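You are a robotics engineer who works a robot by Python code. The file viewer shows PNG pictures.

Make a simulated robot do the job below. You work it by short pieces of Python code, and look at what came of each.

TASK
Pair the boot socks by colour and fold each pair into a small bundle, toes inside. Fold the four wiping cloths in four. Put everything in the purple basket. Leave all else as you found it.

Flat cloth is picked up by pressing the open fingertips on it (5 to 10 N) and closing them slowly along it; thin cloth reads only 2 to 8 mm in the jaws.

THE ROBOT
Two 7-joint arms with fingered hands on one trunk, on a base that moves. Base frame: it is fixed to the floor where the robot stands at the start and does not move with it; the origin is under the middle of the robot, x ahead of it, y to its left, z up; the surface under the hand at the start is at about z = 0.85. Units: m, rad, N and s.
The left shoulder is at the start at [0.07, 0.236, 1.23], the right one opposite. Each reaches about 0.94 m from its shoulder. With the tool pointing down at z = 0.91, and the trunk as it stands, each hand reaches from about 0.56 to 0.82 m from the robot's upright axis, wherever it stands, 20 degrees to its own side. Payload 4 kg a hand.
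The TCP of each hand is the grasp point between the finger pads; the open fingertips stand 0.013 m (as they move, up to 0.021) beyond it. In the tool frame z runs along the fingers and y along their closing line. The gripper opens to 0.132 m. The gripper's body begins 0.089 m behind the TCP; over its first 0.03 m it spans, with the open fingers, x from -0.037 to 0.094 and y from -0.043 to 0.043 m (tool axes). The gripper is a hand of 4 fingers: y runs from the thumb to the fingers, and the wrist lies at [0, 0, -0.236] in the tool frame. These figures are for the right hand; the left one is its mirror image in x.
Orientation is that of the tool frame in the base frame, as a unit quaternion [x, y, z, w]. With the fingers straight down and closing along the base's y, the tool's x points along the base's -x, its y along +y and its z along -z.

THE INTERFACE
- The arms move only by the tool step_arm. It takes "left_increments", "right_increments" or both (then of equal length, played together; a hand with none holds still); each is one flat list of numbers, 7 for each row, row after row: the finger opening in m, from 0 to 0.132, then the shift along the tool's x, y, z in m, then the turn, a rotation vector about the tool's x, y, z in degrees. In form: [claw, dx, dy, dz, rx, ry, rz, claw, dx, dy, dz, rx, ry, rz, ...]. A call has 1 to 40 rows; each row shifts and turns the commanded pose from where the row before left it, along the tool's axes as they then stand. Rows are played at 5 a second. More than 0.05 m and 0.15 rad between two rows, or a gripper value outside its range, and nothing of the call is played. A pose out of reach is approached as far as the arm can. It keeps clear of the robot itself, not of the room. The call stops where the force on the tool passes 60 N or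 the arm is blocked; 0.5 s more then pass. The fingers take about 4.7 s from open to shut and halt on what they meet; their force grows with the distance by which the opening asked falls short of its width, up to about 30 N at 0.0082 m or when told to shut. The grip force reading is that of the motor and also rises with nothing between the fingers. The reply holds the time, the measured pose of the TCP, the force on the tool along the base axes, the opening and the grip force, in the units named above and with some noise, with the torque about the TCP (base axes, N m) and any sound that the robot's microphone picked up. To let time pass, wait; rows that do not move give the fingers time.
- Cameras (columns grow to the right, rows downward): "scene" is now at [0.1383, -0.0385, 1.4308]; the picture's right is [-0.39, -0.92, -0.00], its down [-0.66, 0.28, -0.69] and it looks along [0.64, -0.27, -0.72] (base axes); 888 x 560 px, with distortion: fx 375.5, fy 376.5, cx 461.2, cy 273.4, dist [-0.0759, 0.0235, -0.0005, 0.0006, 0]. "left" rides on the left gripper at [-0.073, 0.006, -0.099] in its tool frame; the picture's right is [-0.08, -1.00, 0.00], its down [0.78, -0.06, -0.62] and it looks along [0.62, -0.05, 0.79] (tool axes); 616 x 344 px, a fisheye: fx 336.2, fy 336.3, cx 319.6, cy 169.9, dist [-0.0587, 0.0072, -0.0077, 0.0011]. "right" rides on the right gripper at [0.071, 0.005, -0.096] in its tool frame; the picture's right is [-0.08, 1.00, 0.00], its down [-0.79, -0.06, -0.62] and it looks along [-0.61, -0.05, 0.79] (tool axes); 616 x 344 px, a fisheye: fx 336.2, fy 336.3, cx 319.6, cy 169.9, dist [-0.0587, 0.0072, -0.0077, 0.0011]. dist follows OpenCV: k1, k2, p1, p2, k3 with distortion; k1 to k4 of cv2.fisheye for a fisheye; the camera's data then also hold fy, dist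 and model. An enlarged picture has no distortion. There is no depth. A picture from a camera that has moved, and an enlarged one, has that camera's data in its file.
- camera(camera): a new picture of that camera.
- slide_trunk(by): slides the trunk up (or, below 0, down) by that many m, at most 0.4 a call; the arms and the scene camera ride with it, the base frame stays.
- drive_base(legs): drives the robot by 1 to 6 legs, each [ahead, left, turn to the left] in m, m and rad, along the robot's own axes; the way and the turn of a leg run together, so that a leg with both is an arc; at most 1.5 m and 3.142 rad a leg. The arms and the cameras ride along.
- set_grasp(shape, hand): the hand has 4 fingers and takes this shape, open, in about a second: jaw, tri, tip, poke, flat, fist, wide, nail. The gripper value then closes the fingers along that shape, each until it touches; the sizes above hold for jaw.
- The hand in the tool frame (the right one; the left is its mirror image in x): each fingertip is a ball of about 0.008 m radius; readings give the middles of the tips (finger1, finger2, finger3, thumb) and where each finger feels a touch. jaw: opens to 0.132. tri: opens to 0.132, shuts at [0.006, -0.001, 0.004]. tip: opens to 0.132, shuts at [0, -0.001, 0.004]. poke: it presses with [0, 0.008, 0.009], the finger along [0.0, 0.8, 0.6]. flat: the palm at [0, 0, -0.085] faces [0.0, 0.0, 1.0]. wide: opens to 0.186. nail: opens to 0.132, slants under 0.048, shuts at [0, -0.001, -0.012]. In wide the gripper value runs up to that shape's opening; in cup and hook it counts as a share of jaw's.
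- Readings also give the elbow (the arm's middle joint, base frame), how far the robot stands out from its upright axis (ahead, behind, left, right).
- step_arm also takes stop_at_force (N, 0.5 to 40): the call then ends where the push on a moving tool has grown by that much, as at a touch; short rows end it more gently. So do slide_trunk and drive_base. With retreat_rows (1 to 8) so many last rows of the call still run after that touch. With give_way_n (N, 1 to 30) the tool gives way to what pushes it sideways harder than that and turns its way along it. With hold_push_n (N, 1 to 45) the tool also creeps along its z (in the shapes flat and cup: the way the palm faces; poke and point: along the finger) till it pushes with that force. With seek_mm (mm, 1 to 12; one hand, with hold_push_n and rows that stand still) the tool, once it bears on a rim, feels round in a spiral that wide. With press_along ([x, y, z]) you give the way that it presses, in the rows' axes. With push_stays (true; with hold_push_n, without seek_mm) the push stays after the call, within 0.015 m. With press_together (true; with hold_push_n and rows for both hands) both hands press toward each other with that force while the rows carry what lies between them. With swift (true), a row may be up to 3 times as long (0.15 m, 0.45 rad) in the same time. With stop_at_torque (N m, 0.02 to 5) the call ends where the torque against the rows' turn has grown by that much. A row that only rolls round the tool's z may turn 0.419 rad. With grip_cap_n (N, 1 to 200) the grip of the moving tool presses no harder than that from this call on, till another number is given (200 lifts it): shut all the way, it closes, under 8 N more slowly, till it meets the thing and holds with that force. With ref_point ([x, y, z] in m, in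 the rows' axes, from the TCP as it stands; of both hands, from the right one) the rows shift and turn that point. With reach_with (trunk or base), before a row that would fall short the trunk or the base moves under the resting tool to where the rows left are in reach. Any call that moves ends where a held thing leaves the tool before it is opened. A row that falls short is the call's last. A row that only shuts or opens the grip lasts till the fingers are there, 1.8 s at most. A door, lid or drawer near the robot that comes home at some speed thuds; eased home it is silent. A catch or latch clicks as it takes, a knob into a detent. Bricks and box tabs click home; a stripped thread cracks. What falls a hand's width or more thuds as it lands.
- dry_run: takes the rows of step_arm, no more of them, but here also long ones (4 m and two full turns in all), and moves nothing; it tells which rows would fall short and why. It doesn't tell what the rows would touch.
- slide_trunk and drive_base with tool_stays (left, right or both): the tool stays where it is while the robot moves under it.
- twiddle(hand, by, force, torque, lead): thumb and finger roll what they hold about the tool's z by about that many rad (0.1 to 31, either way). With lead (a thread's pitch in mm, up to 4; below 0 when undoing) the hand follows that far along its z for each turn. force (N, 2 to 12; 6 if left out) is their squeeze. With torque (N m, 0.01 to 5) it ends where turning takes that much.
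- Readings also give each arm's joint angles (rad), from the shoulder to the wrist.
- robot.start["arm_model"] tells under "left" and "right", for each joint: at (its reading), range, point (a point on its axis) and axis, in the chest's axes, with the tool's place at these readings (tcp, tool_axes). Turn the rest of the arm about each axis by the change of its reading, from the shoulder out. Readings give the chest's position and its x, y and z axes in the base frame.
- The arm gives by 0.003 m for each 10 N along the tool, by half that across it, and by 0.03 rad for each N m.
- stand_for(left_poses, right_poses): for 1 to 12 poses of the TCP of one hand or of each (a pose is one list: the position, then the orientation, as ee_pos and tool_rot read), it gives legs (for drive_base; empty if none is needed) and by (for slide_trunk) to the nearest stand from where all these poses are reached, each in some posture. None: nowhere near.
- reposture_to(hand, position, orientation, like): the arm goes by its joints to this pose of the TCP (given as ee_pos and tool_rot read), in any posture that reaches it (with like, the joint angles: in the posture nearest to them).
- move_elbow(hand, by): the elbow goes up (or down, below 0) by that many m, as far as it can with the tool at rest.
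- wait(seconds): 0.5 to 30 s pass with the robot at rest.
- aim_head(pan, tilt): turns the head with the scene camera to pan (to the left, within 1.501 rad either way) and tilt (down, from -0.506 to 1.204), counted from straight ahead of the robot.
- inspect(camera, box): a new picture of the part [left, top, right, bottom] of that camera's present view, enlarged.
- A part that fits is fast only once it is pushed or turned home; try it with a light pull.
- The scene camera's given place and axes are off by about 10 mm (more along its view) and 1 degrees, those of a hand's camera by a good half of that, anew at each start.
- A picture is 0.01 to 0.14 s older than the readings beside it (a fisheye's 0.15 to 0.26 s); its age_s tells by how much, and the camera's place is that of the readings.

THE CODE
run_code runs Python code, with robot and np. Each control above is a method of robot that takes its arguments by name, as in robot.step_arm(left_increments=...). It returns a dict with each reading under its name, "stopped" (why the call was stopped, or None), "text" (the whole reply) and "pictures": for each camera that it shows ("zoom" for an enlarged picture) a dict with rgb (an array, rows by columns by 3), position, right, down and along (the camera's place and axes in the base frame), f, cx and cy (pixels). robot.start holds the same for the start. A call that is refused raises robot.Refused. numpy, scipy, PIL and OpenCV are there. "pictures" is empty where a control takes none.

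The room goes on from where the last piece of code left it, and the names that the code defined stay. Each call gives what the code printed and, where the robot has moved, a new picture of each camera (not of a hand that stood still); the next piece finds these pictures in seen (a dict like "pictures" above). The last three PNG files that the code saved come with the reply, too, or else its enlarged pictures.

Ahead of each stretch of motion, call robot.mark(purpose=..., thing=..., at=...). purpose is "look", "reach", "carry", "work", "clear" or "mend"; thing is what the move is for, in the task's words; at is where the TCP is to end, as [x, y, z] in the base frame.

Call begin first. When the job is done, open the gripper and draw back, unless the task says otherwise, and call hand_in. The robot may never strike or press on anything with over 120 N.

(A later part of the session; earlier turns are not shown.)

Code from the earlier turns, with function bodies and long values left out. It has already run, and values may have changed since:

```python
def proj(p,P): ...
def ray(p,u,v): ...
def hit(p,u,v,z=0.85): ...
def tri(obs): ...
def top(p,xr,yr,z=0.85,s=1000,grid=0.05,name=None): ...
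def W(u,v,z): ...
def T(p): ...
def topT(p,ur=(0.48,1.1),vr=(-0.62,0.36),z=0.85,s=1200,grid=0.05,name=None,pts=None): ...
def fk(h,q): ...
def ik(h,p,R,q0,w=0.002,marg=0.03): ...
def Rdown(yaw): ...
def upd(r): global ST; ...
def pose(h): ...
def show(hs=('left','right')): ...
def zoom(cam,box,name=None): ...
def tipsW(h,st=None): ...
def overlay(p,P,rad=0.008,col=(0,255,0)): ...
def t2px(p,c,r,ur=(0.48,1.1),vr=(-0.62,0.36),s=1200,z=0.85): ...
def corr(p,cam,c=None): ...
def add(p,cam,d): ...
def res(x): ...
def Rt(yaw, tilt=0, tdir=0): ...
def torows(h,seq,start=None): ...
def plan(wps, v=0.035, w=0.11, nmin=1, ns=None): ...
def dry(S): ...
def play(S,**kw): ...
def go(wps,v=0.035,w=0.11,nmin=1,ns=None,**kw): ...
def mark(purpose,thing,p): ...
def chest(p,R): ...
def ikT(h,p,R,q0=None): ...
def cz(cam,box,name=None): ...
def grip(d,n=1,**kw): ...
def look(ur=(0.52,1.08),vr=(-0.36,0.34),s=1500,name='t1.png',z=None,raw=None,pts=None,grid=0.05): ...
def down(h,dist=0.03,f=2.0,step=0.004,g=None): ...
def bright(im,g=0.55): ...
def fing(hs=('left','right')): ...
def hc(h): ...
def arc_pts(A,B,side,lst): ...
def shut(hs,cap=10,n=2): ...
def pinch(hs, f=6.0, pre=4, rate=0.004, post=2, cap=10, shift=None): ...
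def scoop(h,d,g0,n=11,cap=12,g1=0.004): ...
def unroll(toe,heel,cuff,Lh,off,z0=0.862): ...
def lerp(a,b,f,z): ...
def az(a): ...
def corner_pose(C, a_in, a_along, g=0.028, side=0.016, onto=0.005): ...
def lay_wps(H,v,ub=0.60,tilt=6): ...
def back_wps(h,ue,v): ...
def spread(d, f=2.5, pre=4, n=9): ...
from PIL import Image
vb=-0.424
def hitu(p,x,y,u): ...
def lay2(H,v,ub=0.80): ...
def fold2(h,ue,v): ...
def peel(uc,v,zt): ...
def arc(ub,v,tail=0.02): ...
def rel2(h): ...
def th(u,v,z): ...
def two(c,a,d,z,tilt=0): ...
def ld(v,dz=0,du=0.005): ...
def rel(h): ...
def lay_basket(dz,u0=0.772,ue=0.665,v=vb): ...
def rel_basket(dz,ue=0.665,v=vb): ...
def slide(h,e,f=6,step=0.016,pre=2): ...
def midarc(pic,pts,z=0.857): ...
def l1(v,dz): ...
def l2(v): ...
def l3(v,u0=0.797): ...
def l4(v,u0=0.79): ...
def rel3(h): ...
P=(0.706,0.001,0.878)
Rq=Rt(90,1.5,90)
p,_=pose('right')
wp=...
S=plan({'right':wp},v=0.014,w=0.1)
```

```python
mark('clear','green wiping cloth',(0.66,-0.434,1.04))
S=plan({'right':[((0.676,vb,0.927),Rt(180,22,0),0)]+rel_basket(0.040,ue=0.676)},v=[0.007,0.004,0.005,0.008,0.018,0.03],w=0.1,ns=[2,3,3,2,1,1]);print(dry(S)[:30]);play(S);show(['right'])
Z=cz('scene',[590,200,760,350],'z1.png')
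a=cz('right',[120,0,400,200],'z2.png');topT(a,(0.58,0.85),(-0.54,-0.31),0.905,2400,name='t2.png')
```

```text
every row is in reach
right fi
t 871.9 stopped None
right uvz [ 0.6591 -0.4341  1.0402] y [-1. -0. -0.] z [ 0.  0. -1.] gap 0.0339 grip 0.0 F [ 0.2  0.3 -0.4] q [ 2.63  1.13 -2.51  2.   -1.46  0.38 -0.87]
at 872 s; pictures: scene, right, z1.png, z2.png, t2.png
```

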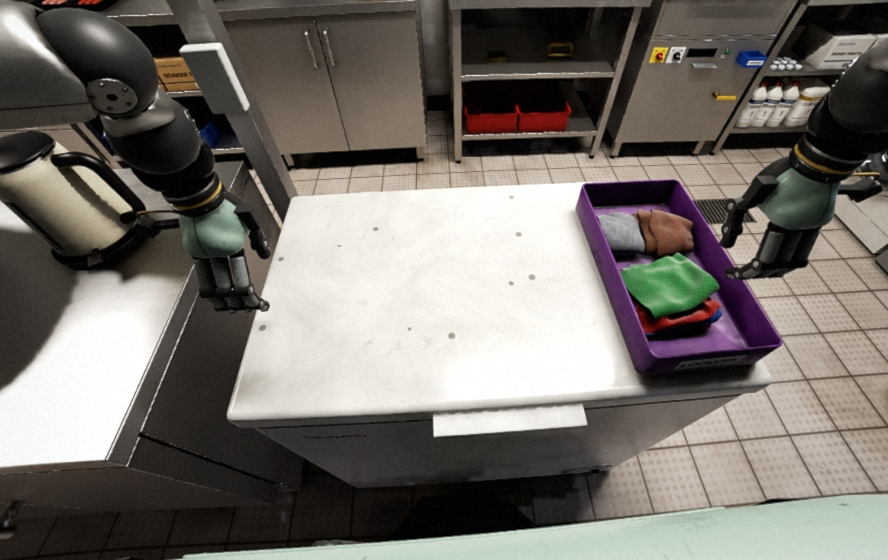

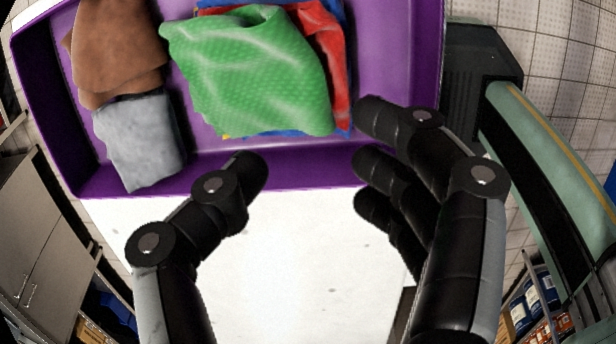

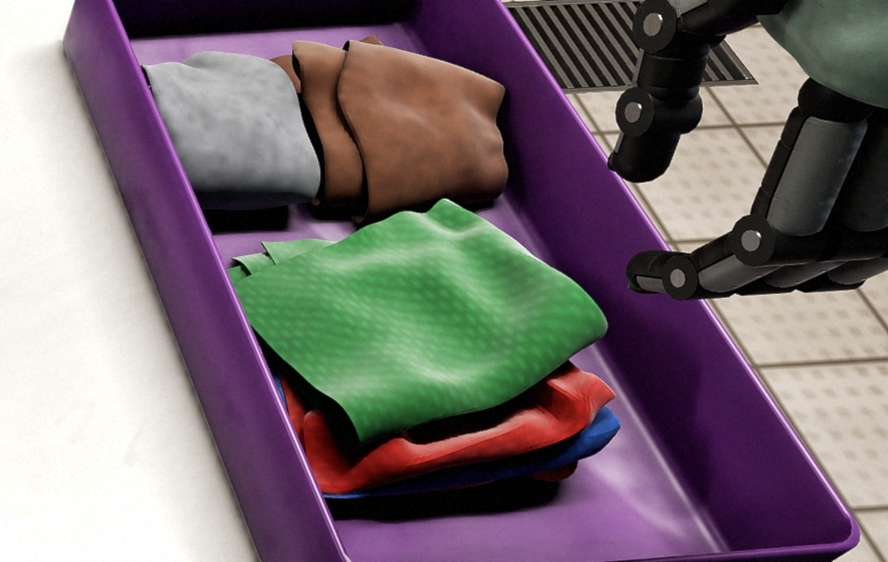

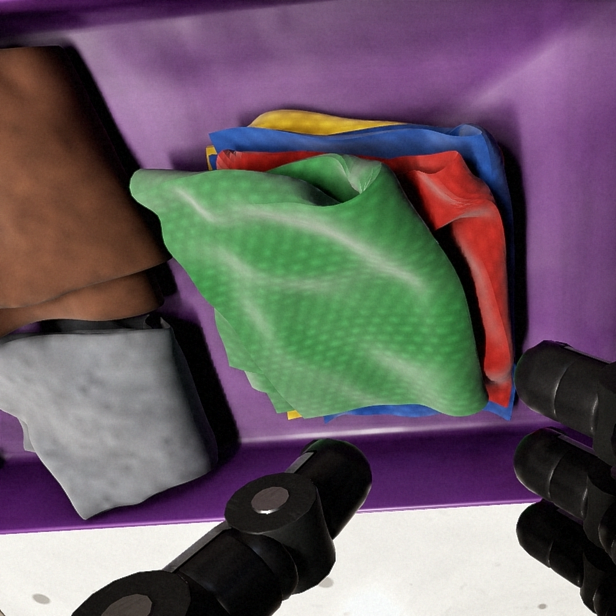

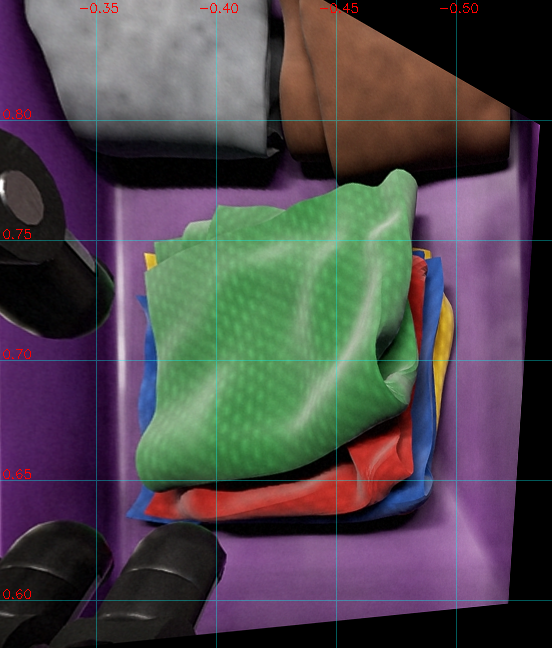

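```python
for n,s_,r_ in [('far right',(444,199),(131,183)),('spine right',(606,325),(383,167)),('spine left',(360,441),(484,410)),('c1',(262,241),(229,365)),('c2',(233,258),(247,380)),('c3',(229,269),(277,413)),('red spine right',(615,396),(458,152)),('blue spine right',(620,422),(487,130))]:
    X,e=tri([(Z,*s_),(a,*r_)]);print(n,T(X).round(3),round(e[0],4))
s1=cz('scene',[585,195,705,270],'z1.png');s2=cz('right',[40,0,220,200],'z2.png')
s3=cz('scene',[610,240,735,345],'z3.png')
```

```text
far right [ 0.79  -0.476  0.884] 0.0005
spine right [ 0.679 -0.482  0.927] 0.0003
spine left [ 0.645 -0.365  0.897] 0.002
c1 [ 0.784 -0.382  0.865] 0.0001
c2 [ 0.78  -0.368  0.856] 0.0002
c3 [ 0.763 -0.354  0.871] 0.0004
red spine right [ 0.652 -0.482  0.909] 0.0004
blue spine right [ 0.642 -0.486  0.9  ] 0.0012
at 872 s; pictures: z1.png, z2.png, z3.png
```

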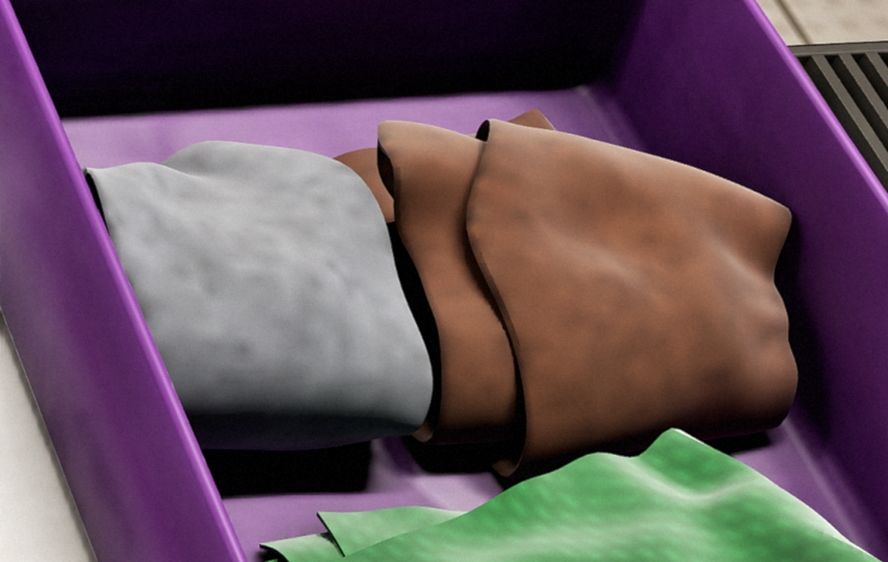

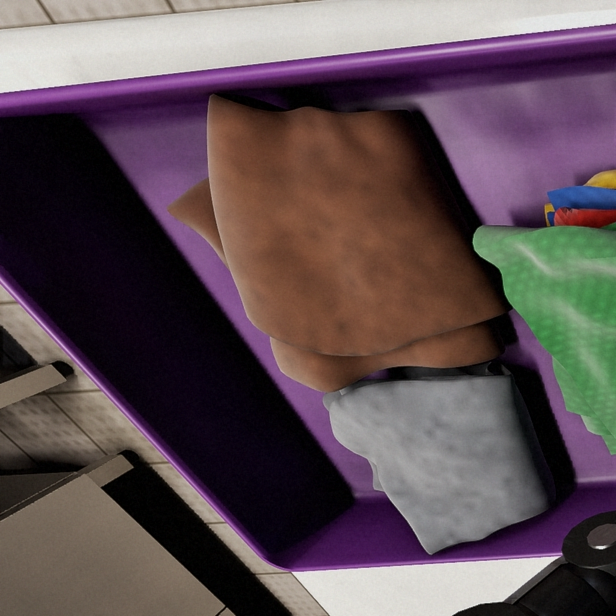

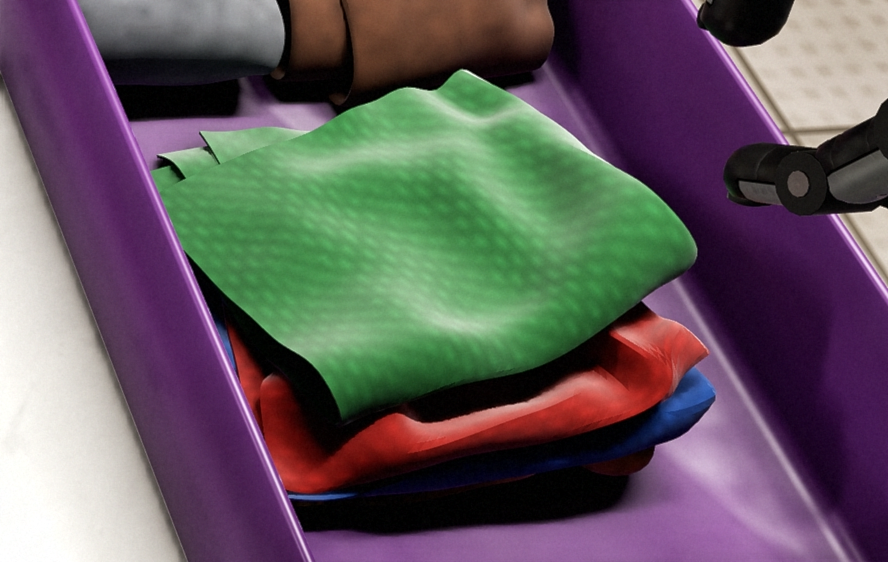

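```python
mark('clear','purple basket',(0.60,-0.36,1.12))
S=plan({'right':[((0.64,-0.41,1.085),Rt(180,6,0),0.11),((0.60,-0.36,1.12),Rt(180,12,0),0.11)],'left':[((0.665,0.275,1.06),Rt(180,6,0),0.11),((0.61,0.29,1.11),Rt(180,12,0),0.11)]},v=0.016,w=0.1,nmin=10)
print(dry(S)[:60])
if 'every row' in dry(S):
    play(S);show()
sc=robot.camera(camera='scene')['pictures']['scene']
st=robot.start['pictures']['scene'];Image.fromarray(st['rgb']).save('s0.png')
Z=cz('scene',[570,170,800,390],'z1.png')
```

```text
right hand would fall short: row 8, 9, 10 (row 8: joint 1, 3
at 872 s; pictures: scene, s0.png, z1.png
```

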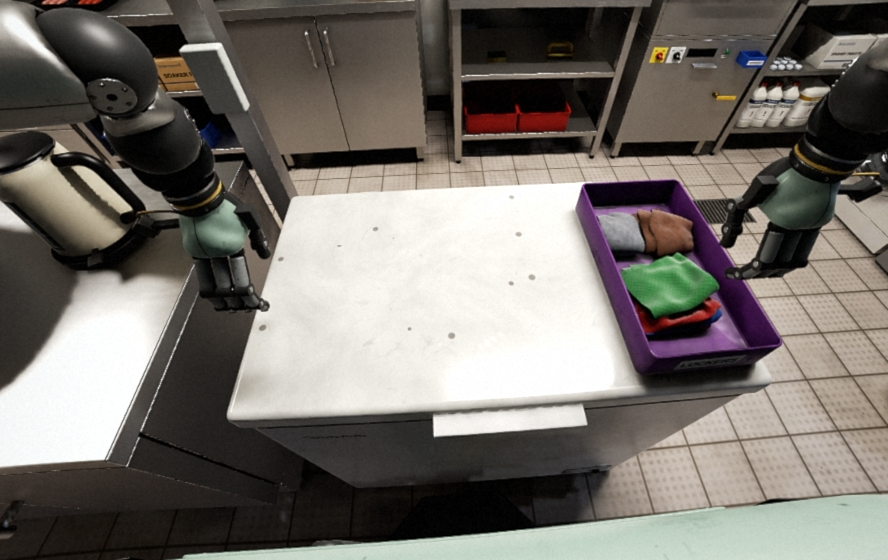

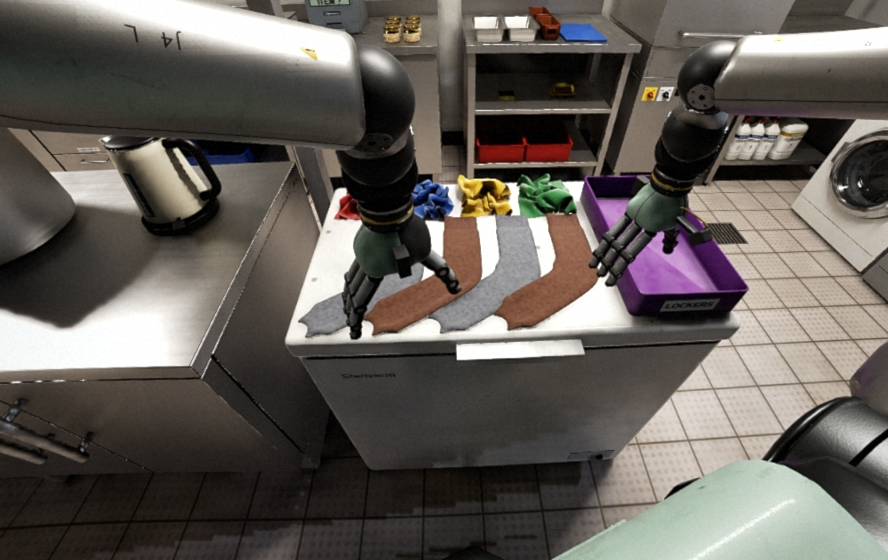

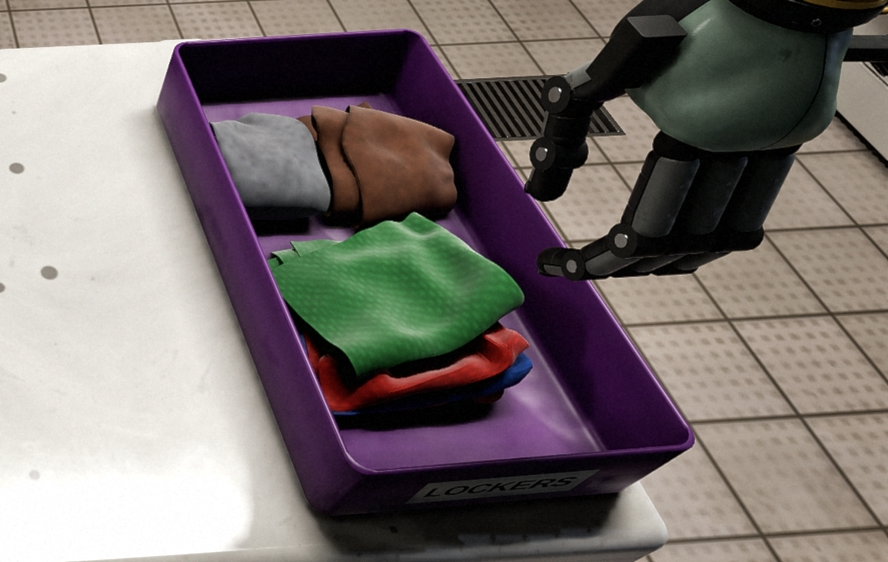

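```python
for tr in [((0.65,-0.30,1.11),Rt(180,14,0)),((0.67,-0.28,1.10),Rt(180,12,0)),((0.70,-0.25,1.09),Rt(180,10,0))]:
    S=plan({'right':[(tr[0],tr[1],0.11)],'left':[((0.65,0.26,1.09),Rt(180,12,0),0.11)]},v=0.016,w=0.1,nmin=13)
    if 'every row' in dry(S):
        mark('clear','purple basket',tr[0]);play(S);show();break
Z=cz('scene',[570,170,800,390],'z1.png')
```

```text
t 875.0 stopped None
left uvz [0.6502 0.2603 1.0902] y [-0.98  0.   -0.21] z [ 0.21  0.   -0.98] gap 0.1092 grip 0.0 F [ 0.6 -0.1  0.6] q [ 2.56  1.01 -2.14  2.33 -1.38  0.35 -0.34]
right uvz [ 0.6496 -0.2991  1.1094] y [-0.97 -0.   -0.24] z [ 0.24 -0.01 -0.97] gap 0.1089 grip 0.1 F [-0.  -0.2 -0.3] q [ 2.7   0.98 -2.23  2.35 -1.34  0.4  -0.31]
at 875 s; pictures: scene, right, left, z1.png
```

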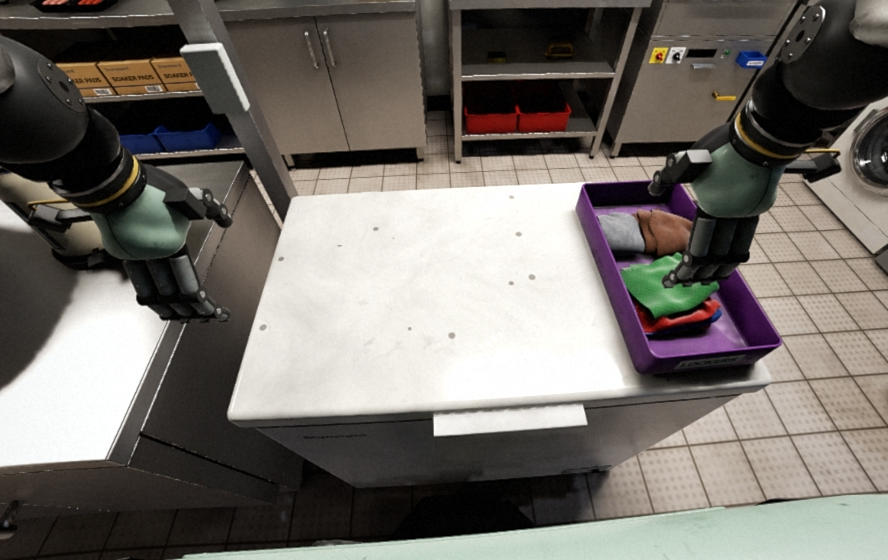

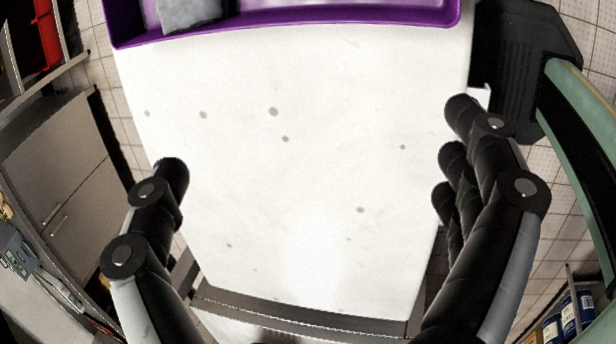

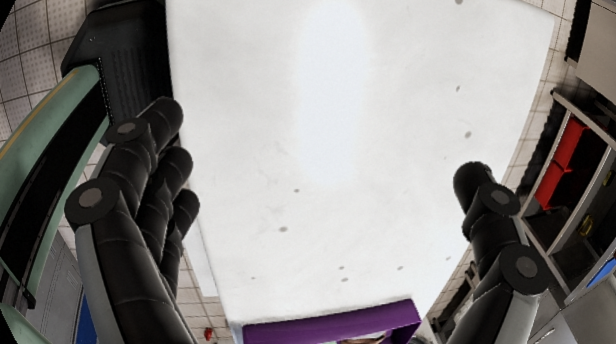

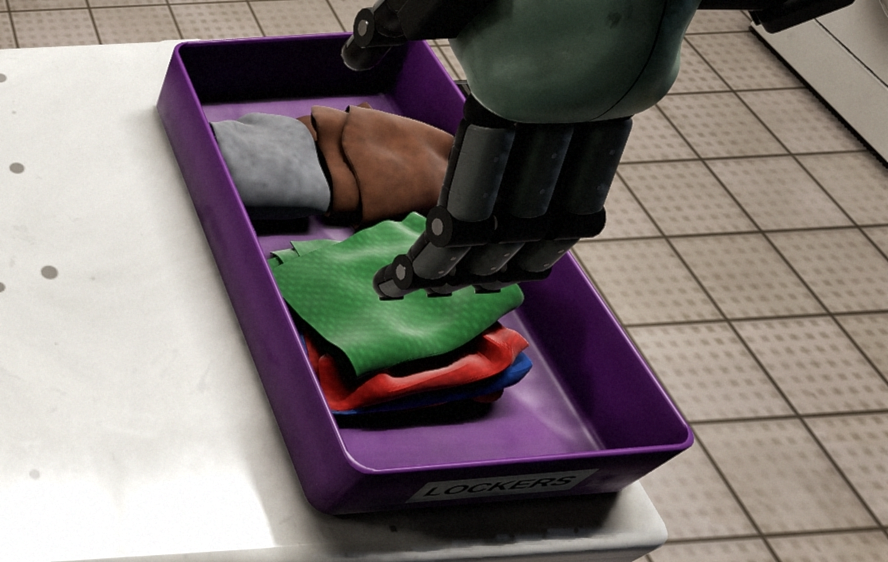

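Request:
hand_in()

```text
Handed in.
```

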